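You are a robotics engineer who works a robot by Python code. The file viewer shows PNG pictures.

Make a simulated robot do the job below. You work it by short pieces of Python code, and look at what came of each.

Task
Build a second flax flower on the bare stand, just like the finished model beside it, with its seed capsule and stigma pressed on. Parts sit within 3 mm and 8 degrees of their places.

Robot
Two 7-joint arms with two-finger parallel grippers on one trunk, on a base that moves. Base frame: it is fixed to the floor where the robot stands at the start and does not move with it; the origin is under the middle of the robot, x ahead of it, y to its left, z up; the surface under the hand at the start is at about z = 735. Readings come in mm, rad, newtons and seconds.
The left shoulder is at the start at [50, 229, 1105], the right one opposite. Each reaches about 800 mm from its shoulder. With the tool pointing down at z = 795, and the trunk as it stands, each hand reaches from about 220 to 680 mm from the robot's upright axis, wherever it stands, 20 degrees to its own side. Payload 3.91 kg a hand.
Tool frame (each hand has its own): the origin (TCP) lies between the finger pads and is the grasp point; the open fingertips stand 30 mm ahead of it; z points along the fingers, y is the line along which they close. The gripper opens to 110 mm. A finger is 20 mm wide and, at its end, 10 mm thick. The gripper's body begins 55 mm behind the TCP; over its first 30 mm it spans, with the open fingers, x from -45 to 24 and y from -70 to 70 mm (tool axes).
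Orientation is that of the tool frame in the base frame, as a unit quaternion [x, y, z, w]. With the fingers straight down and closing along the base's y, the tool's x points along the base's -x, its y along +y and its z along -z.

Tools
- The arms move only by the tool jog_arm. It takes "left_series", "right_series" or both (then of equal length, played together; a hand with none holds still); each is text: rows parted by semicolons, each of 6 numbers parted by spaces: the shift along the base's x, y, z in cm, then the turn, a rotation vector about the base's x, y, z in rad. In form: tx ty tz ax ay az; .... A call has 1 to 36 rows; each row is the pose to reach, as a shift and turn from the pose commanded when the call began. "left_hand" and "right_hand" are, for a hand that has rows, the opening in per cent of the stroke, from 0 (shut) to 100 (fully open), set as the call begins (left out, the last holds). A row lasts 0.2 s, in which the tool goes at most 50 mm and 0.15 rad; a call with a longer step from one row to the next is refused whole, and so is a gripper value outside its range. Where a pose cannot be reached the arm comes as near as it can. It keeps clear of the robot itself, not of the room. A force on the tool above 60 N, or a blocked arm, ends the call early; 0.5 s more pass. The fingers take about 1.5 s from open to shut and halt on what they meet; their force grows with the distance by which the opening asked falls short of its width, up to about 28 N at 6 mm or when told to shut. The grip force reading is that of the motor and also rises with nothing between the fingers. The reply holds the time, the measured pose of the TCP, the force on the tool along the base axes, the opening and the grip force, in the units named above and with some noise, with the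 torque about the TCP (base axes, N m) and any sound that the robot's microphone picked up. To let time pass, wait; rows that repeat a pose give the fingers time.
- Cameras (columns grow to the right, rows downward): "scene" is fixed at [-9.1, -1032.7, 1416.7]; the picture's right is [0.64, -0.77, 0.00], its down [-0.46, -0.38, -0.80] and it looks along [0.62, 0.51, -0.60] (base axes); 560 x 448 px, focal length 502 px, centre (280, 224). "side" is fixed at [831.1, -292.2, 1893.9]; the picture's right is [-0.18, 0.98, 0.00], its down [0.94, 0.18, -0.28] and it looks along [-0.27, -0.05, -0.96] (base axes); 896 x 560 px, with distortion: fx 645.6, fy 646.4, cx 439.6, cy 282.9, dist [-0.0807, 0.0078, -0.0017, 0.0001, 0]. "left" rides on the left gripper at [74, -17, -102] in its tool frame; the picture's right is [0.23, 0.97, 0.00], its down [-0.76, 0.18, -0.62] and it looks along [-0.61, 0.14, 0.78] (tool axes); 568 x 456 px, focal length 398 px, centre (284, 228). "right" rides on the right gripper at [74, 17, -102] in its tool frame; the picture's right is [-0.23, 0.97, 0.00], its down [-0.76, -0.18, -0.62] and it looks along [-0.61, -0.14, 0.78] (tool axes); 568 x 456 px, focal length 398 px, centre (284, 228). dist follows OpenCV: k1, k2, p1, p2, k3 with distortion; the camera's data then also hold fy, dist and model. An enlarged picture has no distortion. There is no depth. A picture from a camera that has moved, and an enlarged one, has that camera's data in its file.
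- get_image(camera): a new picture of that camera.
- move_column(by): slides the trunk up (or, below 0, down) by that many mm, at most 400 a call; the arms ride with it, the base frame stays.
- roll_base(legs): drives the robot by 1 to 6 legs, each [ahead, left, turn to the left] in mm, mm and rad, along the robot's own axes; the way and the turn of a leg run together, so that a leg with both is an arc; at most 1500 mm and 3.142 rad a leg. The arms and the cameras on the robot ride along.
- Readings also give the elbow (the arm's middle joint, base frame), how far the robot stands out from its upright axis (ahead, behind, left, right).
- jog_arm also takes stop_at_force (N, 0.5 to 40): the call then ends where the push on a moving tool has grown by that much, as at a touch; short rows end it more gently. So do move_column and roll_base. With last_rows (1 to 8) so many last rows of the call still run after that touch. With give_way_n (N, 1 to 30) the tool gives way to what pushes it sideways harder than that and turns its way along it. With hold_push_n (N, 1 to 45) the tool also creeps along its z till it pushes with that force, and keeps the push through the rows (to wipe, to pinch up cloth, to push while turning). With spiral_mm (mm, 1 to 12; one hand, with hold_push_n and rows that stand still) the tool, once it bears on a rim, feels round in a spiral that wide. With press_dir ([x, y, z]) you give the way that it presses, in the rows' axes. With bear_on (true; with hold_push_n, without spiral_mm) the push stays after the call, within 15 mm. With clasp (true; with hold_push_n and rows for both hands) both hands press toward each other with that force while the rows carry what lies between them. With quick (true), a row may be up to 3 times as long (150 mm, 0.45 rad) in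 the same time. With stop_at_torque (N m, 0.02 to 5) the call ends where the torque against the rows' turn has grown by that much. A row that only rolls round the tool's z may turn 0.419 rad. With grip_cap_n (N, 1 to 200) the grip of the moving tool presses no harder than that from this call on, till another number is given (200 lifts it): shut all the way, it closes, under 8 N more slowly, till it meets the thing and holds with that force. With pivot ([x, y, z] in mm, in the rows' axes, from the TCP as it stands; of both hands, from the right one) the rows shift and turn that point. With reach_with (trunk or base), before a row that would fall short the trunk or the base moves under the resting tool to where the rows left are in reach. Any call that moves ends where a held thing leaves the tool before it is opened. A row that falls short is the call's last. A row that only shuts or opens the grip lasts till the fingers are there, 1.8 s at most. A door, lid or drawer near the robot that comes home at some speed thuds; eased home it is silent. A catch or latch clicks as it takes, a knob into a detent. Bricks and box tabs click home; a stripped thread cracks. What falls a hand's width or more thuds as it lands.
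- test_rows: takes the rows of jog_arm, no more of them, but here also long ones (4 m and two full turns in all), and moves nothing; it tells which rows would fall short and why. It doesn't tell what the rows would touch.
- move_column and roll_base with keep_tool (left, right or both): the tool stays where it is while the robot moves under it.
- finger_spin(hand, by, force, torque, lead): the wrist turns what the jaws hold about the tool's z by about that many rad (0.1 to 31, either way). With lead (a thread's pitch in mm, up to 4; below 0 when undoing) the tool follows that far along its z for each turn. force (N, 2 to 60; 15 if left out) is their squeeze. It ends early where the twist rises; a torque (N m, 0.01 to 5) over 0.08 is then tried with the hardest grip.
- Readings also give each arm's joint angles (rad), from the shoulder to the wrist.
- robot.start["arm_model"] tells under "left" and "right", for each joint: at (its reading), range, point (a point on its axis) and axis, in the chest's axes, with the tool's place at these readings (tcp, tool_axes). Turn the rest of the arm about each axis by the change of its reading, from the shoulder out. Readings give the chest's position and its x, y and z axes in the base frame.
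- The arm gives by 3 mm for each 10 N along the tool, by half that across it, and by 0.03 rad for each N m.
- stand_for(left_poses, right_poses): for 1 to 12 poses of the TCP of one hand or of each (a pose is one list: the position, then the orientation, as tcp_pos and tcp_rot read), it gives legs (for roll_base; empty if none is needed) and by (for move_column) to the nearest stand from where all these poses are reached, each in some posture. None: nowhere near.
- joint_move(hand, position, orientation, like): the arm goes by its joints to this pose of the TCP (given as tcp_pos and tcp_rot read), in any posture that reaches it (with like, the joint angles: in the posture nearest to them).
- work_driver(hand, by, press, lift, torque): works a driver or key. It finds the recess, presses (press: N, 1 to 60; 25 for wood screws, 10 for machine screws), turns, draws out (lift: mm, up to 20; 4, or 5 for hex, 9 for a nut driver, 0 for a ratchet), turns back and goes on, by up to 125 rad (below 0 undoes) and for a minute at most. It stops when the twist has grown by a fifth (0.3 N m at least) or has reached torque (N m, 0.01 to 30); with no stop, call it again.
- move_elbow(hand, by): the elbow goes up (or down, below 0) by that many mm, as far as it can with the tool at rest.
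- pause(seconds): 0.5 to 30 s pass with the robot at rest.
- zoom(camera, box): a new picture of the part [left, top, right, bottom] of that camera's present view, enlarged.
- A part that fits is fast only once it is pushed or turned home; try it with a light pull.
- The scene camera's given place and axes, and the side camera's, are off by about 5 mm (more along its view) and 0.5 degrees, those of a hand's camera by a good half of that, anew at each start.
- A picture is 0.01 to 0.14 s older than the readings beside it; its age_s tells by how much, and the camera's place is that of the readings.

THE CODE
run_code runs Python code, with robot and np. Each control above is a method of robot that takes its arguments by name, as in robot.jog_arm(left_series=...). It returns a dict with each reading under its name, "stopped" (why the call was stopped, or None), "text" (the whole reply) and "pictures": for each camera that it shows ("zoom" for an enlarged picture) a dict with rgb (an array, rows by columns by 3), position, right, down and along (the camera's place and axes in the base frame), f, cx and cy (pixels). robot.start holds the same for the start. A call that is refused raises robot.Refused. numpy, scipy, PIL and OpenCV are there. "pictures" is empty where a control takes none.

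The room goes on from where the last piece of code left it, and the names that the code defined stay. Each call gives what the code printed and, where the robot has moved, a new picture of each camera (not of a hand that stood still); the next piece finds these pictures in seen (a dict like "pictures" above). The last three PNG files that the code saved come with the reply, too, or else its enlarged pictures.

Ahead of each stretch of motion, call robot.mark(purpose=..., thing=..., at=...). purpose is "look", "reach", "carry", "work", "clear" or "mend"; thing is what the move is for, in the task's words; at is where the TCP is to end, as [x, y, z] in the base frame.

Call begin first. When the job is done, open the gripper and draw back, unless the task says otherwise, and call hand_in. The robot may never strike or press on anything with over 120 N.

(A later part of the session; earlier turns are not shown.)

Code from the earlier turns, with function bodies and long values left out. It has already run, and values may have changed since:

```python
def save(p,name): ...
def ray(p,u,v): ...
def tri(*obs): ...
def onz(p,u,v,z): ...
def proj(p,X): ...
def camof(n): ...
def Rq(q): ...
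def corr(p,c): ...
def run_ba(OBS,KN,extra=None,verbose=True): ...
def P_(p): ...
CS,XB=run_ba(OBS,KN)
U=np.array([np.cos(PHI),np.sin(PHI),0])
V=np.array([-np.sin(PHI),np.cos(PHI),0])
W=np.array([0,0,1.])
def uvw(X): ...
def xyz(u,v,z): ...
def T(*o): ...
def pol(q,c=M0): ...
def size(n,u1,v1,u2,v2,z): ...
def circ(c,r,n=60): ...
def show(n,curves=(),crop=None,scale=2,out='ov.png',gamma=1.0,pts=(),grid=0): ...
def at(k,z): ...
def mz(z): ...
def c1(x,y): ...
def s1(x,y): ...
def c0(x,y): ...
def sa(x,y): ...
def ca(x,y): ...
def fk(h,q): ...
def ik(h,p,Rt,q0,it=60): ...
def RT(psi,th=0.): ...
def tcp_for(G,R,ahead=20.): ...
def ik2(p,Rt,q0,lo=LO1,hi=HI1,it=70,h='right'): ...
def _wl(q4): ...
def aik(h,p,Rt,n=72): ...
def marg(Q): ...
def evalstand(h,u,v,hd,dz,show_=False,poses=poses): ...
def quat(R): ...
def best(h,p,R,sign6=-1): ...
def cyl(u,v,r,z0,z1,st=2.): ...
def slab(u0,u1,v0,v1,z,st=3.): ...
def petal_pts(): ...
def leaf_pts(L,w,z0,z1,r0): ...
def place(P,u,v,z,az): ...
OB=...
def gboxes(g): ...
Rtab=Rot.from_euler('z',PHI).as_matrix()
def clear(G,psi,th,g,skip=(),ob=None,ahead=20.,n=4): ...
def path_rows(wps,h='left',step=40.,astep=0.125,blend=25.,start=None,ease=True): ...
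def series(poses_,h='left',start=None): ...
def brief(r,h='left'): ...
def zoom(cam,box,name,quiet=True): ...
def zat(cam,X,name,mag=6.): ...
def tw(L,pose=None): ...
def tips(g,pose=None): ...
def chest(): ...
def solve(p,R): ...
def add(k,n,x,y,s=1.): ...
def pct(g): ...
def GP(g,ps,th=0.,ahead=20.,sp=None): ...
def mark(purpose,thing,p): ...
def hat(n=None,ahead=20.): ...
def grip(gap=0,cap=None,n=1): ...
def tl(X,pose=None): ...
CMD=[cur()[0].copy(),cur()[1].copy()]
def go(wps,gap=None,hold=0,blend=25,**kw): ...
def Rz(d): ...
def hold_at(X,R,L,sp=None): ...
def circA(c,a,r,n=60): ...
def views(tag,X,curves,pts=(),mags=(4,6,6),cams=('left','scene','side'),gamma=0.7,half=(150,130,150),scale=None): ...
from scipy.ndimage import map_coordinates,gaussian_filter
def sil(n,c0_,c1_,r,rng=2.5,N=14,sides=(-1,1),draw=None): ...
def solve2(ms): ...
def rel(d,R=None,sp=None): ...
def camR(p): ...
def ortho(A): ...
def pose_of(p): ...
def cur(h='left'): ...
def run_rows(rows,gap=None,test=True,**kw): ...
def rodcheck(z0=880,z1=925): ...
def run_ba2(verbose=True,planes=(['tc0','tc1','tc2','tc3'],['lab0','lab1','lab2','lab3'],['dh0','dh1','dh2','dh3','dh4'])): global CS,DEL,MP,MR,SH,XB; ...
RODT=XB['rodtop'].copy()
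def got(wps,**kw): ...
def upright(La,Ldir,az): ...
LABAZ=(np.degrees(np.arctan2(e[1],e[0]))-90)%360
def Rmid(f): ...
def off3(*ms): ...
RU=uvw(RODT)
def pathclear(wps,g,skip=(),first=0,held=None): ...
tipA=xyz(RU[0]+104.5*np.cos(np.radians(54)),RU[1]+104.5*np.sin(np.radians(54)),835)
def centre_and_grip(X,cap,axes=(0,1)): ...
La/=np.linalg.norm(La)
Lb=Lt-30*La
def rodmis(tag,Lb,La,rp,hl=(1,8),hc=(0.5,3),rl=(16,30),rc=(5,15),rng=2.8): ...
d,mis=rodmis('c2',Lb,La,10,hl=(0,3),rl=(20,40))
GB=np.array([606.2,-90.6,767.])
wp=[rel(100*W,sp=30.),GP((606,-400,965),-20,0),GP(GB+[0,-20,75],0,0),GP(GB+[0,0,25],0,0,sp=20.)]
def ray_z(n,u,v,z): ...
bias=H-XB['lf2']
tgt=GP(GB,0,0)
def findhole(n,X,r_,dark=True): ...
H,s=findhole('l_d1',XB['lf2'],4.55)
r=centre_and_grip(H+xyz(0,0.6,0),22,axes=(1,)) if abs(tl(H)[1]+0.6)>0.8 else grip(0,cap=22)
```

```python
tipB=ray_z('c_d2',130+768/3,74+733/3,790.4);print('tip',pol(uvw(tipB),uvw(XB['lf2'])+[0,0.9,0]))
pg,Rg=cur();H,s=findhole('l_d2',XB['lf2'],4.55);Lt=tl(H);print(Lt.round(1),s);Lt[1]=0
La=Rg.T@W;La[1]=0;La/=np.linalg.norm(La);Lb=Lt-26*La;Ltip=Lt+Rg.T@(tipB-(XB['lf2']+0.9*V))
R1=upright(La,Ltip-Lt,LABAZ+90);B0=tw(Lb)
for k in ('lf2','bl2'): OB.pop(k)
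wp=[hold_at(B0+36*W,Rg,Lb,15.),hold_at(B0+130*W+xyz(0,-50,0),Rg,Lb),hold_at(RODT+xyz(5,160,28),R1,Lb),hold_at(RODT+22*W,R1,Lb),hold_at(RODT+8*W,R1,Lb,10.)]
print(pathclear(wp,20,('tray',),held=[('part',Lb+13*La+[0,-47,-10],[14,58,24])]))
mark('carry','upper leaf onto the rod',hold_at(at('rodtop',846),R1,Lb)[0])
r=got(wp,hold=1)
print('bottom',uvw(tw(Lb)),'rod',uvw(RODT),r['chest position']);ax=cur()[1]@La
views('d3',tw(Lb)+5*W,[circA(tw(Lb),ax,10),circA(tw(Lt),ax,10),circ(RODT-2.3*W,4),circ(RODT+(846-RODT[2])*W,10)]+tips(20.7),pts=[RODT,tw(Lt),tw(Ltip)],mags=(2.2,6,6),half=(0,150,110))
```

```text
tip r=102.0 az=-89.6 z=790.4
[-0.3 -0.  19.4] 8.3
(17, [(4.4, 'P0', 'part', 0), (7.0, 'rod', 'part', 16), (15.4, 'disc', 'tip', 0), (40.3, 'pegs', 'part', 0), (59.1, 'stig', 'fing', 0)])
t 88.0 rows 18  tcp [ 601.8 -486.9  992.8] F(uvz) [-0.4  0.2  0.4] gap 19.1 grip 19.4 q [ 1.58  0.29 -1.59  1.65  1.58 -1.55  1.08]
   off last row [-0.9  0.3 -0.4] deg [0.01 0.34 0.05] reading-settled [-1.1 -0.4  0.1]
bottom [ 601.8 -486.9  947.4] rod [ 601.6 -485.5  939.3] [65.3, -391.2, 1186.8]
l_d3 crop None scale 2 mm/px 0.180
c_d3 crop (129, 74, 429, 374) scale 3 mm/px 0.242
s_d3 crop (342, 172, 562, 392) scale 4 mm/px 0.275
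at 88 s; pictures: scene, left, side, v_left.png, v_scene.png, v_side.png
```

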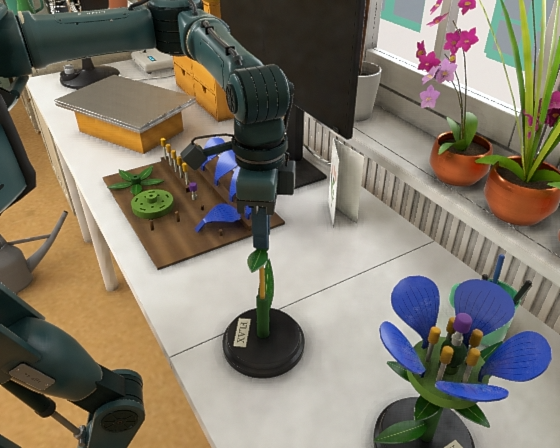

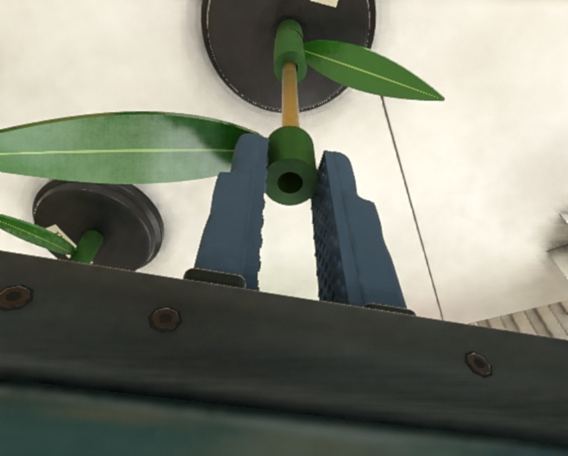

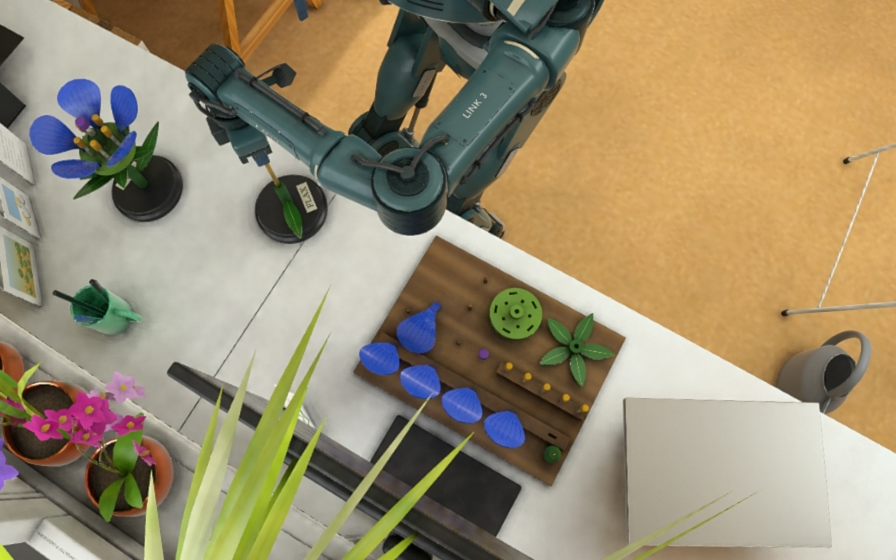

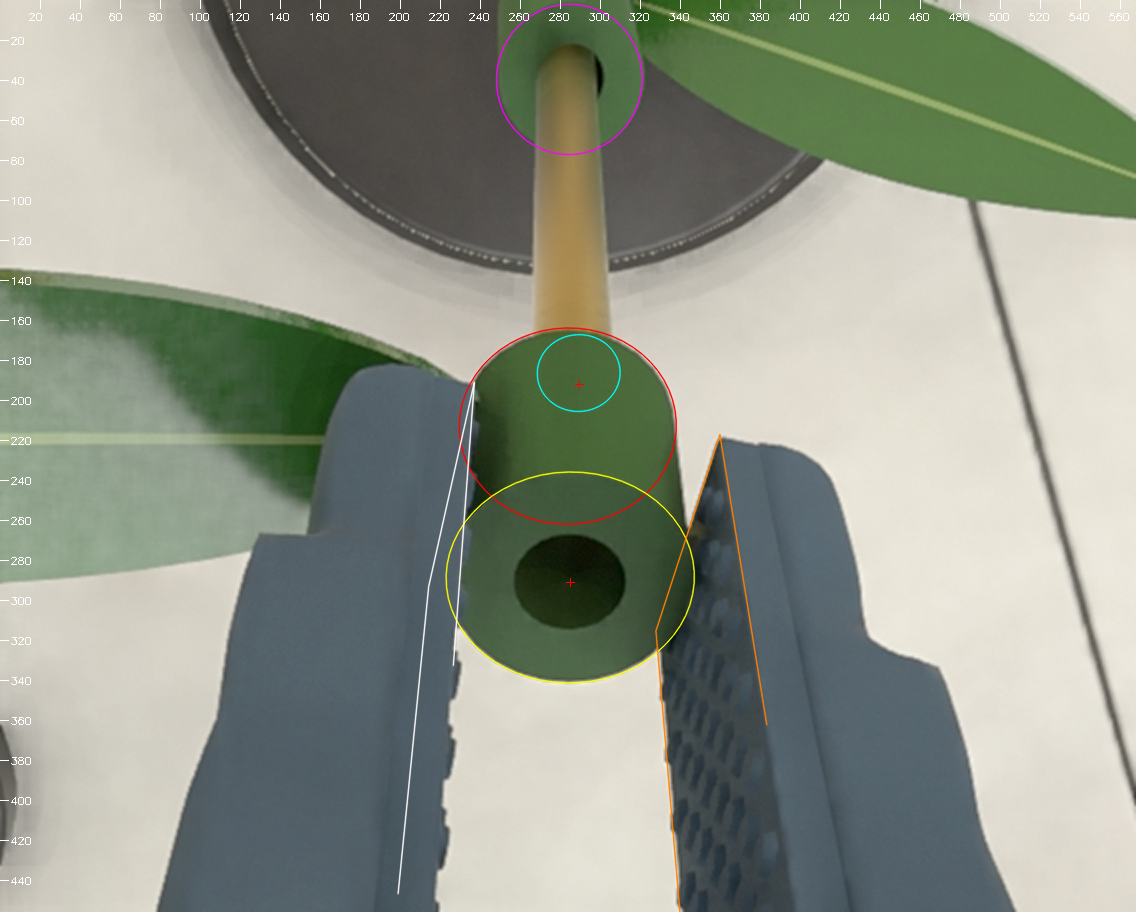

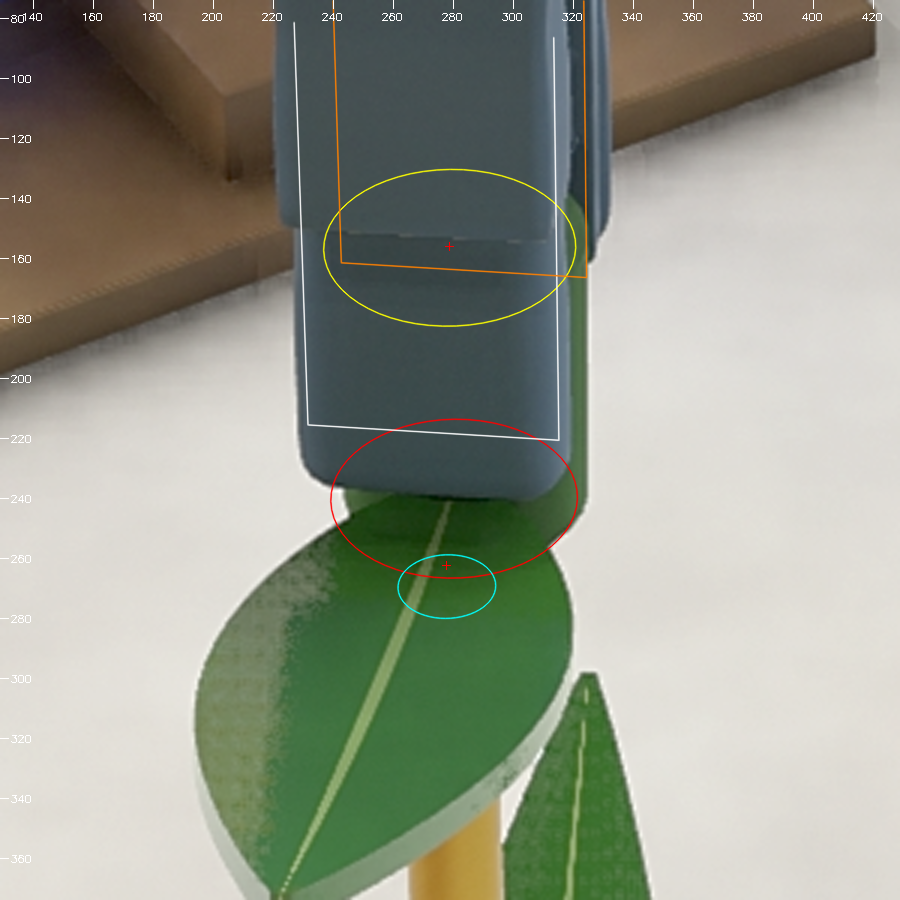

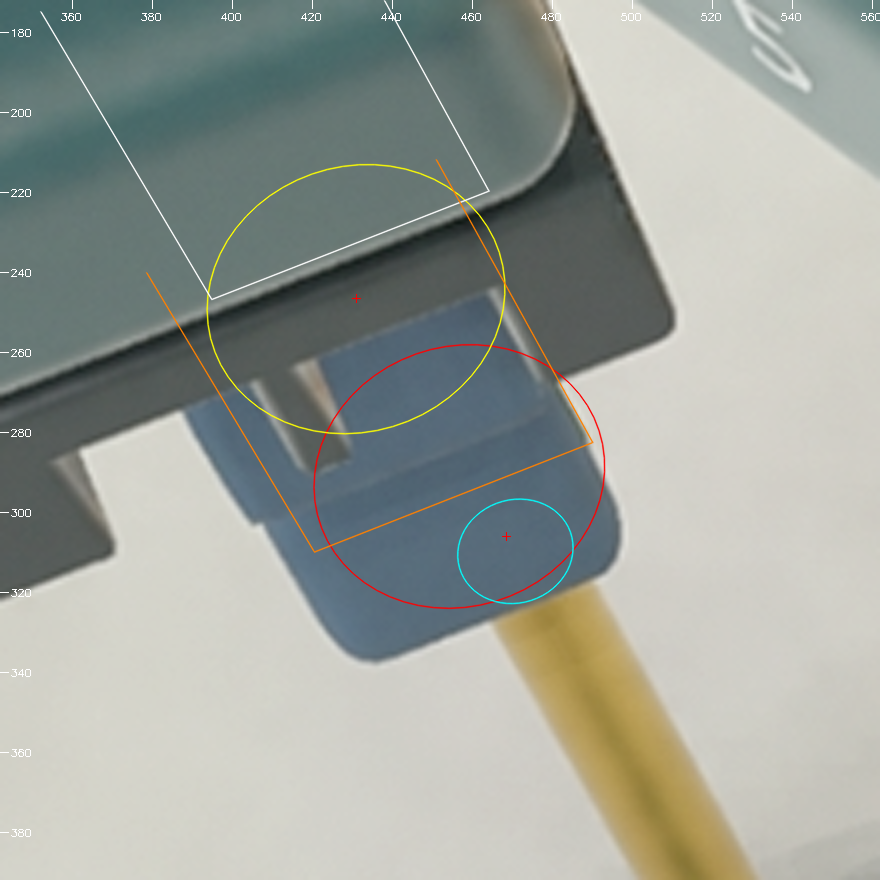

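```python
a=sil('c_d3',tw(Lb)+3*W,tw(Lb)+18*W,10,rng=2.5,sides=(1,));b=sil('l_d3',RODT-20*W,RODT-40*W,4,rng=2);c_=sil('c_d3',RODT-32*W,RODT-40*W,4,rng=1.5,sides=(-1,));print(a[1],b[1:],c_[1])
d,e=solve2([(a[0],0.9),(b[0],-b[1])]);mis=tw(Lb)+d-RODT;print(uvw(d),uvw(mis))
cor=-np.r_[mis[:2],0]
r=go([rel(cor-4*W,sp=3.),rel(cor-14*W,sp=2.),rel(cor-34*W,sp=5.)],blend=10,stop_at_force=4)
print('bottom',uvw(tw(Lb)+d))
if r and not r['stopped']:
    zb=tw(Lb)[2]
    r=go([rel((851-zb)*W,sp=10.),rel((843.5-zb)*W,sp=1.2)],blend=10,hold=1,stop_at_force=6,give_way_n=2)
    print('bottom',uvw(tw(Lb)+d),pol(uvw(tw(Ltip)),uvw(tw(Lt))))
ax=cur()[1]@La
views('d4',tw(Lb)+5*W,[circA(tw(Lb),ax,10),circ(RODT+(846-RODT[2])*W,10)],pts=[tw(Ltip)],mags=(2,4),cams=('left','scene'),half=(0,150))
```

```text
0.9800000000000031 (np.float64(-0.5199999999999987), {-1: -0.6, 1: -0.44}) 0.14000000000000146
[1.1 0.1 0. ] [ 1.3 -1.2  8. ]
t 90.6 rows 11  tcp [ 600.6 -484.7  958.4] F(uvz) [ 0.7  0.4 -0.3] gap 19.1 grip 19.1 q [ 1.52  0.29 -1.63  1.65  1.52 -1.5   1.08]
   off last row [-0.8  1.3 -0.8] deg [-0.11  0.31 -0.02] reading-settled [-1.1 -2.7  1.8]
bottom [ 601.7 -484.7  913. ]
t 94.8 rows 14  tcp [ 600.3 -484.8  890.7] F(uvz) [0.5 1.2 2.6] gap 19.1 grip 18.8 q [ 1.4   0.27 -1.7   1.6   1.4  -1.41  1.06]
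   off last row [-1.1  1.2  1.1] deg [-0.02  0.32  0.04] reading-settled [-0.5 -0.8  0.7]
bottom [ 601.4 -484.7  845.3] r=101.9 az=-125.7 z=893.9
l_d4 crop None scale 2 mm/px 0.198
c_d4 crop (129, 73, 429, 373) scale 3 mm/px 0.394
at 95 s; pictures: scene, left, side, v_left.png, v_scene.png
```

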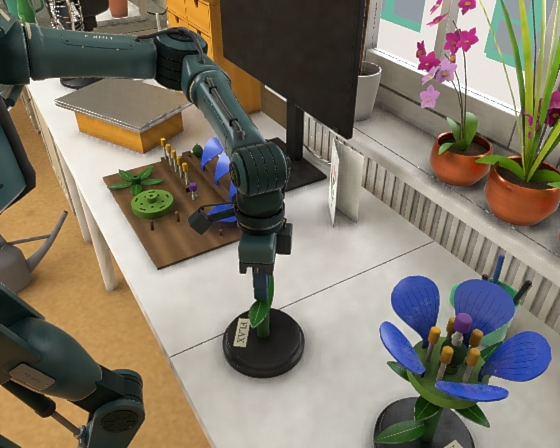

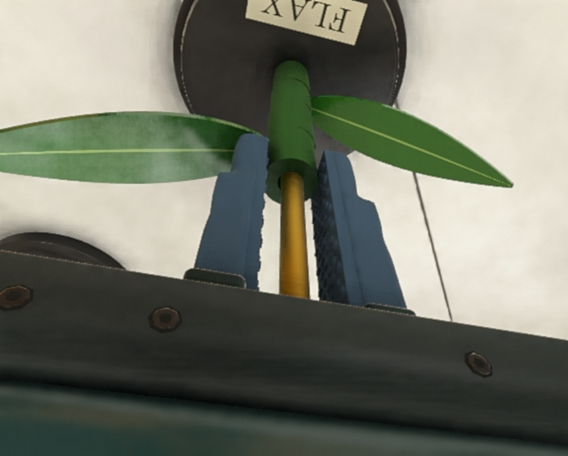

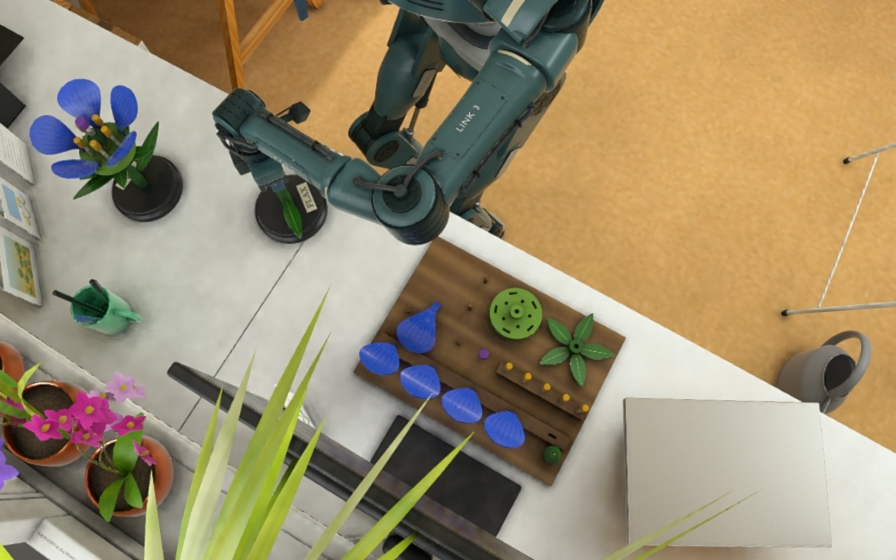

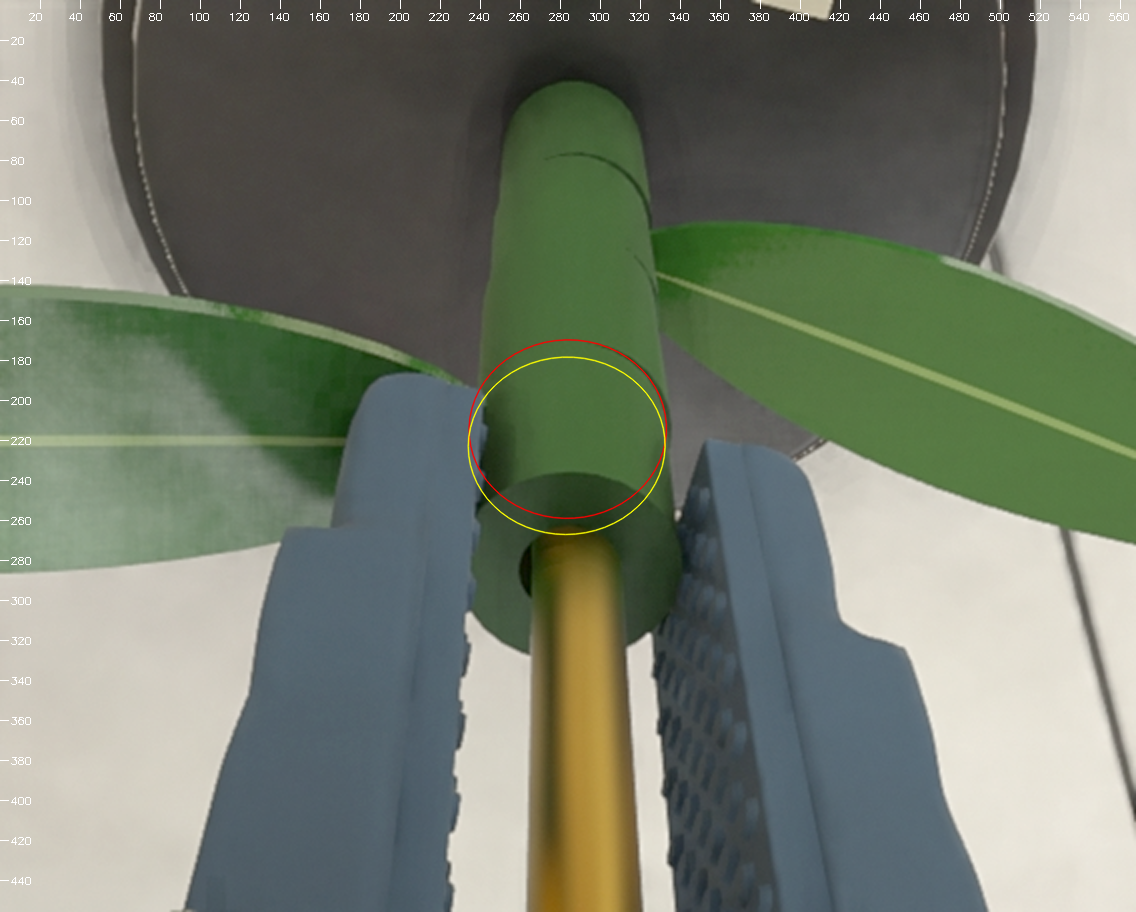

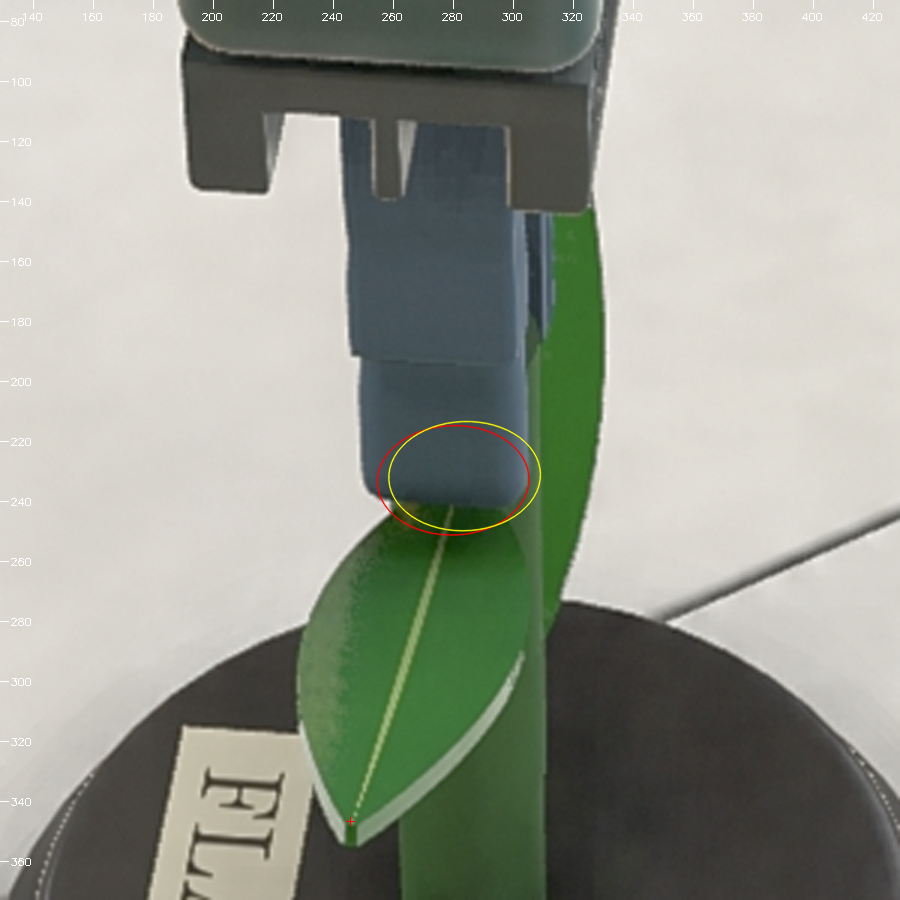

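```python
OB['stem']=cyl(RU[0],RU[1],10,760,872);OB['leafB']=place(leaf_pts(105,14,6,48,9),RU[0],RU[1],846,-126)
GC=np.array([576.8,109.9,762.])
wp=[rel(96*W,sp=30.),GP((604,-400,965),-25,0),GP(GC+[5,-60,110],0,0),GP(GC+[0,0,25],0,0,sp=25.)]
print(pathclear(wp,34,('tray',)),clear(GC,0,0,34,('calhub',)))
mark('clear','upper leaf',CMD[0]+96*W)
r=grip(27)
mark('reach','calyx',GP(GC,0,0)[0])
r=go([rel(12*W,sp=12.)],blend=1) if False else None
r=got(wp,hold=1,gap=None)
if r:
    zat('left',XB['chub'],'l_e0',1.5);H,s=findhole('l_e0',XB['chub'],4.55);print('seen - mapped',uvw(H-XB['chub']),s,tl(H).round(1))
    show('l_e0',[circ(H,4.55),circ(H,12),circ(H-20*W,12)],pts=[XB[k] for k in('st0','st1','st2')],scale=2,grid=20,gamma=0.7,out='ov1.png')
    zat('scene',at('rodtop',850),'c_st',5);zat('side',at('rodtop',850),'s_st',4)
    def onrod(r_,az,z): return xyz(RU[0]+r_*np.cos(np.radians(az)),RU[1]+r_*np.sin(np.radians(az)),z)
    show('c_st',[circ(RODT+(z-RODT[2])*W,10) for z in (846,872)],pts=[onrod(105,54,835),onrod(105,-126,891)],scale=2,gamma=0.6,out='ov2.png')
    show('s_st',[circ(RODT+(z-RODT[2])*W,10) for z in (872,)],pts=[onrod(105,54,835),onrod(105,-126,891)],scale=1.5,gamma=0.6,out='ov3.png')
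```

```text
(23, [(6.8, 'stem', 'tip', 0), (11.1, 'leafB', 'tip', 0), (12.8, 'rod', 'fing', 0), (15.9, 'calhub', 'tip', 22), (28.0, 'sepals', 'tip', 22)]) [(3.2, 'sepals', 'tip'), (10.2, 'tray', 'tip'), (45.7, 'disc', 'fing'), (47.1, 'book', 'body')]
t 95.4 stopped None tcp [ 599.4 -486.7  890.8] F [-0.3, 0.1, 0.6] gap 27.0 grip 0.1 q [ 1.4   0.27 -1.7   1.6   1.4  -1.4   1.06]
t 100.4 rows 24  tcp [577.2 109.5 807.3] F(uvz) [ 0.4 -0.3  0.6] gap 27.0 grip 0.0 q [ 1.26  1.84 -1.99  1.8   1.48 -0.85  0.31]
   off last row [ 0.7  0.6 -1.1] deg [ 0.13  0.05 -0.26] reading-settled [-1.6 -1.3  1.5]
seen - mapped [ 0.2 -0.5  0. ] 9.2 [ 0.2 -0.3 45.4]
at 100 s; pictures: scene, left, side, ov1.png, ov2.png, ov3.png
```

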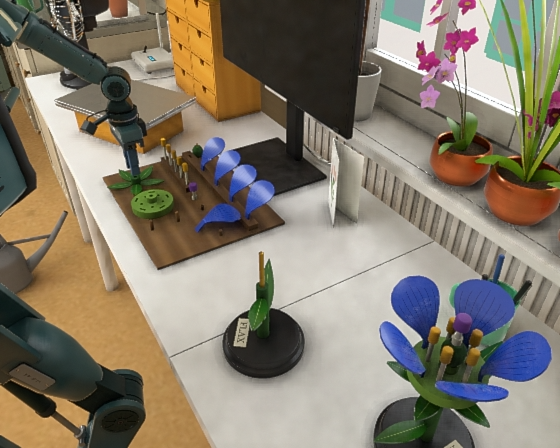

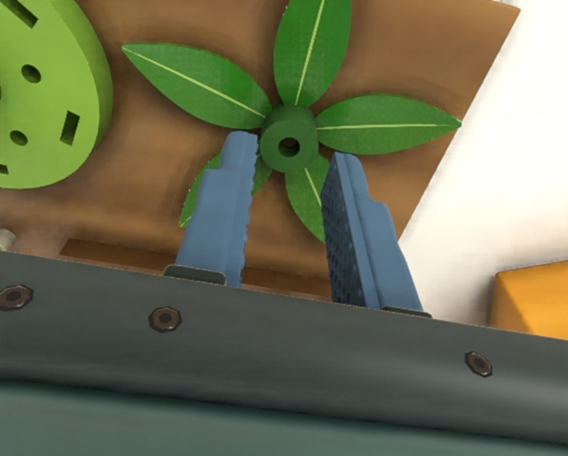

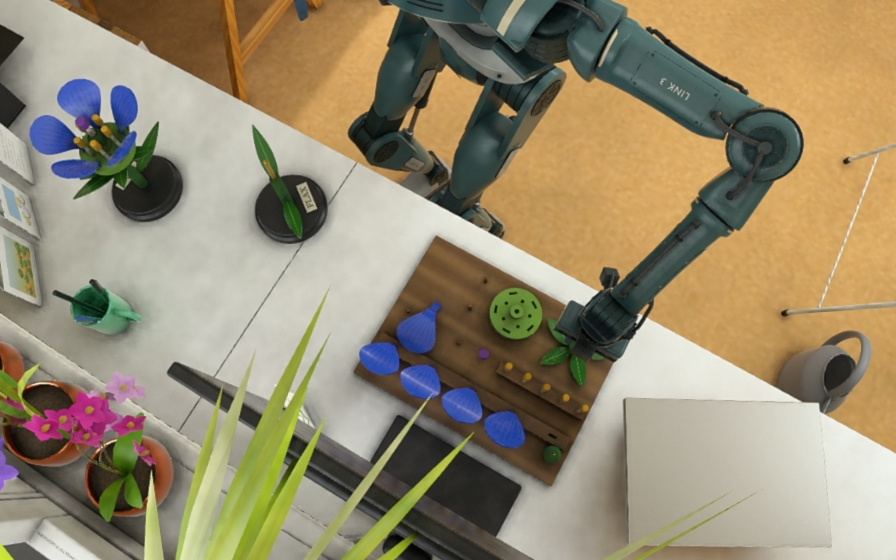

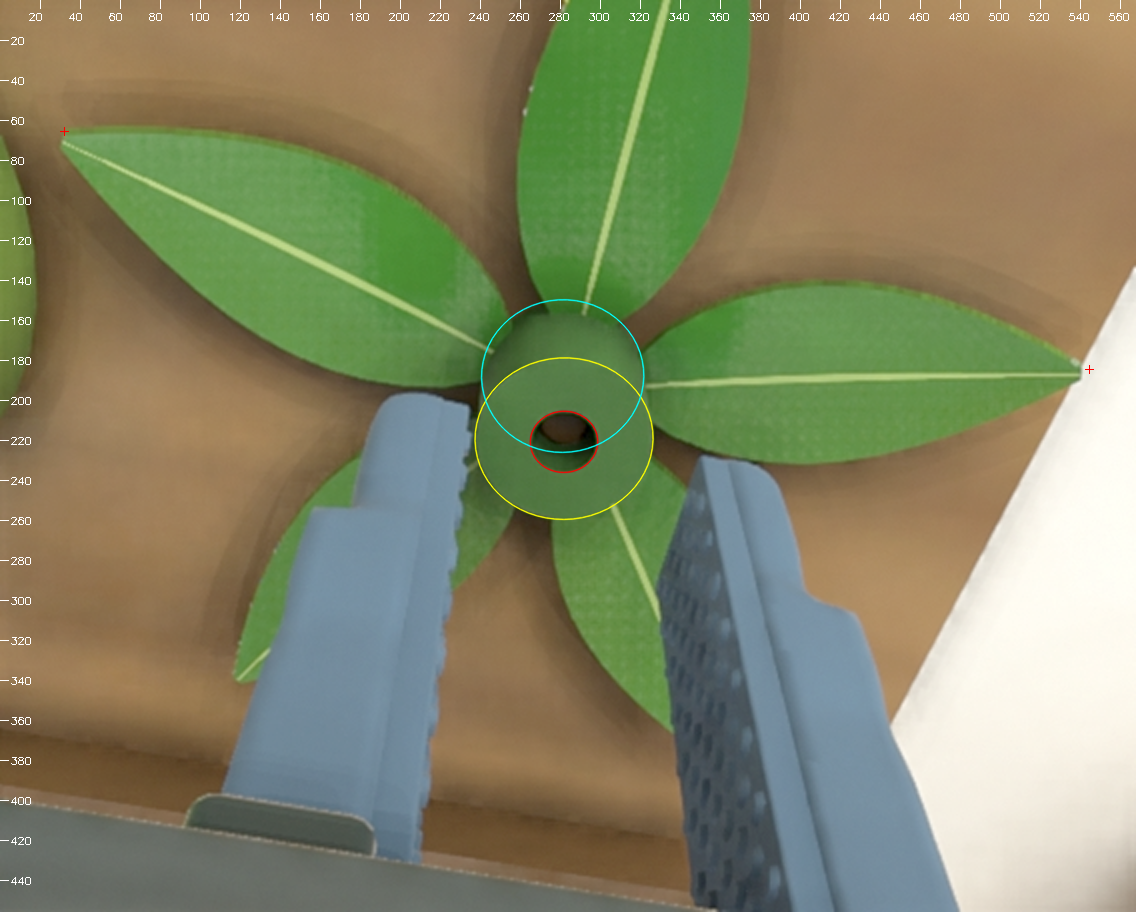

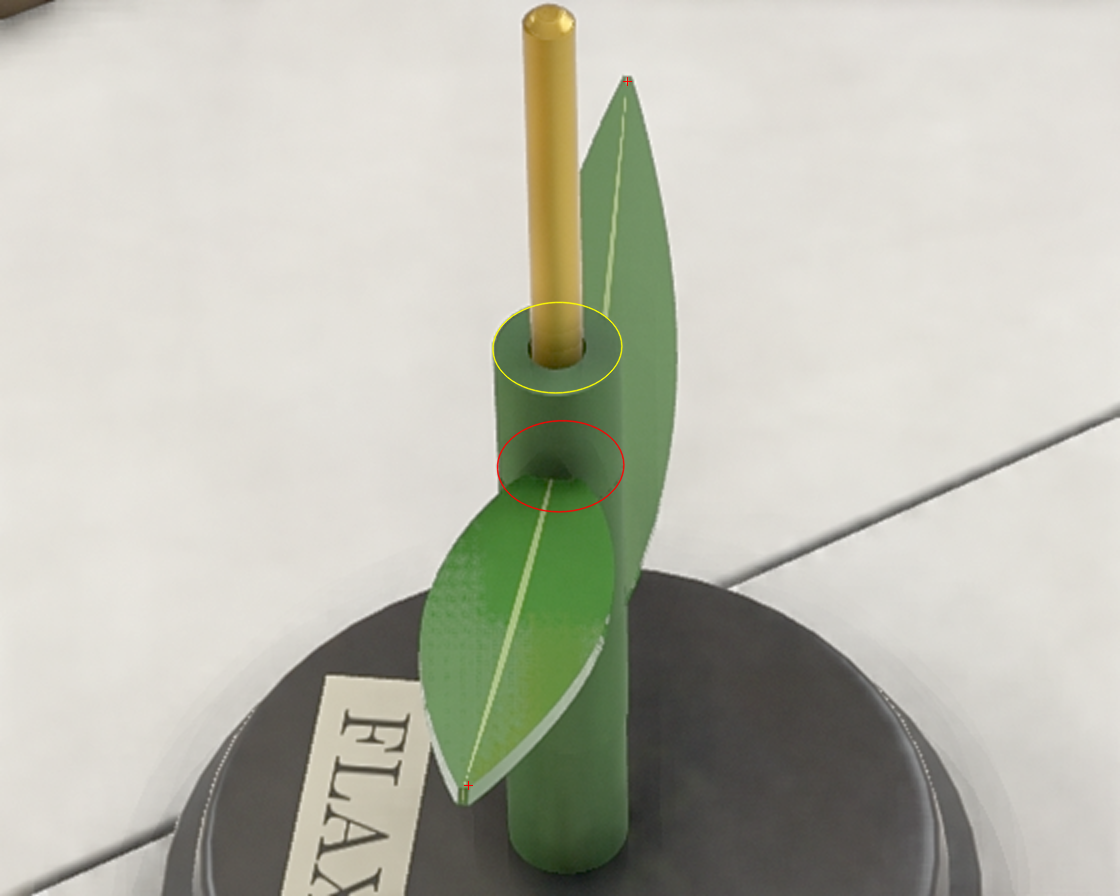

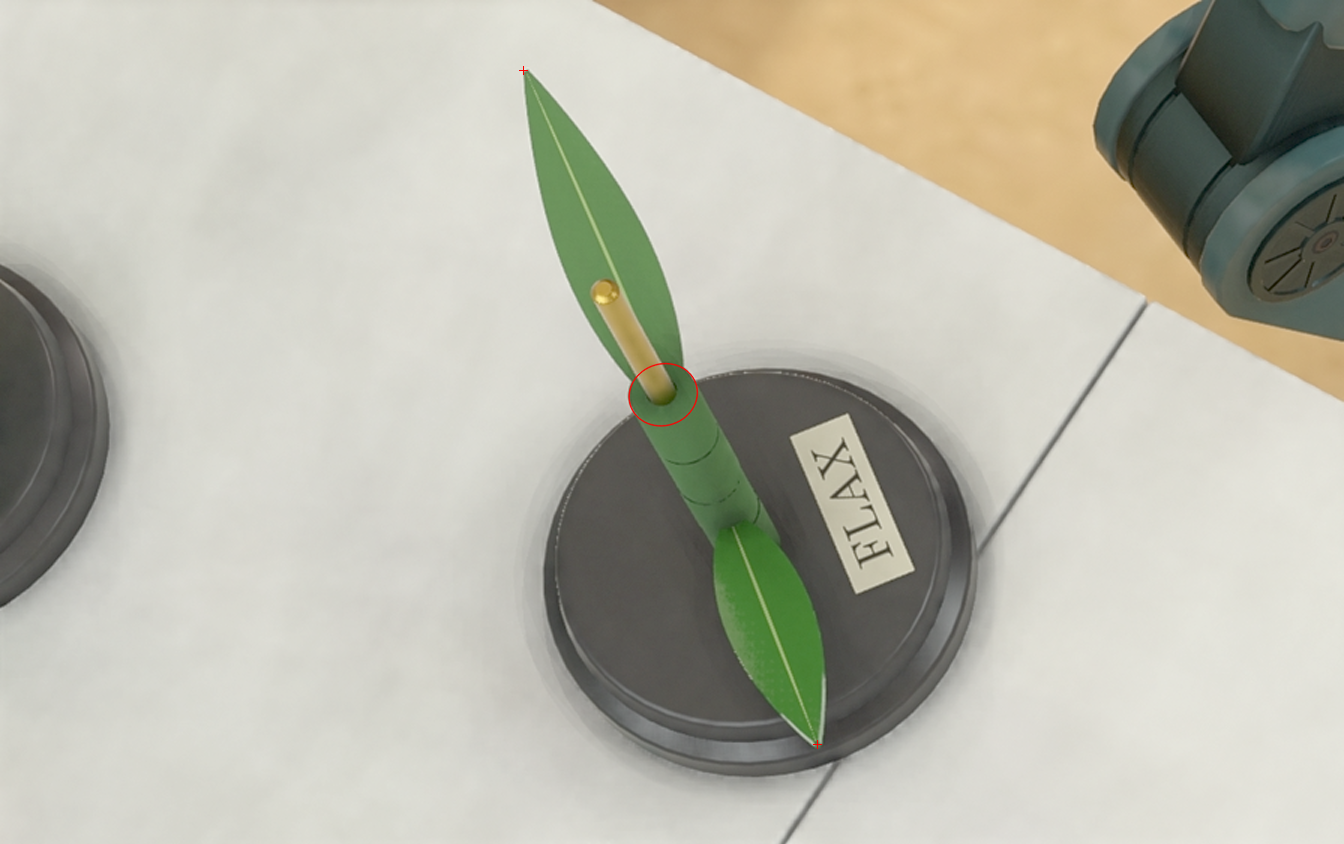

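```python
def pick_hub(key,G,psi,gap,cap,r_hole=4.55,tag='x',ycor=0.8,sp=7.):
    X=XB[key];zat('left',X,'l_'+tag,3);H,s=findhole('l_'+tag,X,r_hole);bias=H-X
    tgt=GP(G,psi,0);r=got([(tgt[0]+bias,tgt[1],sp)],blend=15,hold=1,gap=gap,stop_at_force=6)
    if r is None or r['stopped']: return None
    zat('left',X,'l_'+tag,3);H,s=findhole('l_'+tag,X,r_hole);print('hub in tool',tl(H).round(1),s)
    r=centre_and_grip(H,cap,axes=(1,)) if abs(tl(H)[1])>ycor else grip(0,cap=cap)
    zat('left',X,'l_'+tag,3);H,s=findhole('l_'+tag,X,r_hole);print('held at',tl(H).round(1),s)
    return tl(H)
Lt=pick_hub('chub',GC,0,35,20,tag='e1')
if Lt is not None:
    pg,Rg=cur();Lt[1]=0;La=Rg.T@W;La[1]=0;La/=np.linalg.norm(La);Lb=Lt-20*La;Ldir=Rg.T@U
    R1=upright(La,Ldir,LABAZ-180);B0=tw(Lb)
    for k in ('calhub','sepals'): OB.pop(k)
    wp=[hold_at(B0+30*W,Rg,Lb,15.),hold_at(B0+110*W+xyz(0,-40,0),Rg,Lb),hold_at(RODT+xyz(10,150,28),R1,Lb),hold_at(RODT+22*W,R1,Lb),hold_at(RODT+8*W,R1,Lb,10.)]
    print(pathclear(wp,24,('tray',),first=1,held=[('part',Lb+10*La,[72,72,10])]))
    mark('carry','calyx onto the rod',hold_at(at('rodtop',872),R1,Lb)[0])
    r=got(wp,hold=1)
    print('bottom',uvw(tw(Lb)),'rod',uvw(RODT),r['chest position']);ax=cur()[1]@La
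    Ltips=[Lb+11.7*La+71.7*(Rg.T@Rtab@np.array([np.cos(a),np.sin(a),0])) for a in np.radians([36,108,180,-108,-36])]
    views('e3',tw(Lb)+5*W,[circA(tw(Lb),ax,12),circA(tw(Lt),ax,12),circ(RODT-2.3*W,4),circ(RODT+(872-RODT[2])*W,10)],pts=[RODT,tw(Lt)]+[tw(L) for L in Ltips],mags=(1.6,5,6),half=(0,220,200))
```

```text
t 102.0 rows 6  tcp [576.7 107.1 782.4] F(uvz) [-0.6  0.8  0.1] gap 35.3 grip 0.1 q [ 1.24  1.78 -2.05  1.74  1.48 -0.76  0.33]
   off last row [ 0.4 -1.7 -0.7] deg [ 0.08 -0.04 -0.29] reading-settled [-0.9 -0.8  0.3]
hub in tool [ 1.   1.6 20.4] 10.8
t 102.6 rows 3  tcp [576.9 109.9 783.2] F(uvz) [-0.6 -0.1  0.2] gap 23.3 grip 18.0 q [ 1.23  1.78 -2.05  1.74  1.49 -0.76  0.32]
   off last row [ 0.6 -0.5  0.1] deg [ 0.06 -0.05 -0.29] reading-settled [-0.2 -1.1  1.2]
held at [ 0.  -0.1 21.2] 9.3
(22, [(3.3, 'disc', 'part', 1), (8.0, 'rod', 'part', 21), (20.7, 'srack', 'part', 1), (20.7, 'st2', 'part', 2), (20.8, 'st1', 'part', 2)])
t 107.4 rows 23  tcp [ 601.9 -484.4  986.9] F(uvz) [ 0.7  0.  -0.1] gap 23.4 grip 18.0 q [ 1.48  0.29 -1.5   1.66  1.49 -1.62  1.08]
   off last row [ 0.9  0.6 -1.6] deg [-0.25 -0.14 -0.18] reading-settled [-1.8 -2.   0.8]
bottom [ 601.9 -484.6  945.7] rod [ 601.6 -485.5  939.3] [65.6, -391.4, 1187.5]
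l_e3 crop None scale 2 mm/px 0.242
c_e3 crop (60, 4, 500, 444) scale 3 mm/px 0.292
s_e3 crop (251, 82, 651, 482) scale 3 mm/px 0.275
at 107 s; pictures: scene, left, side, v_left.png, v_scene.png, v_side.png
```

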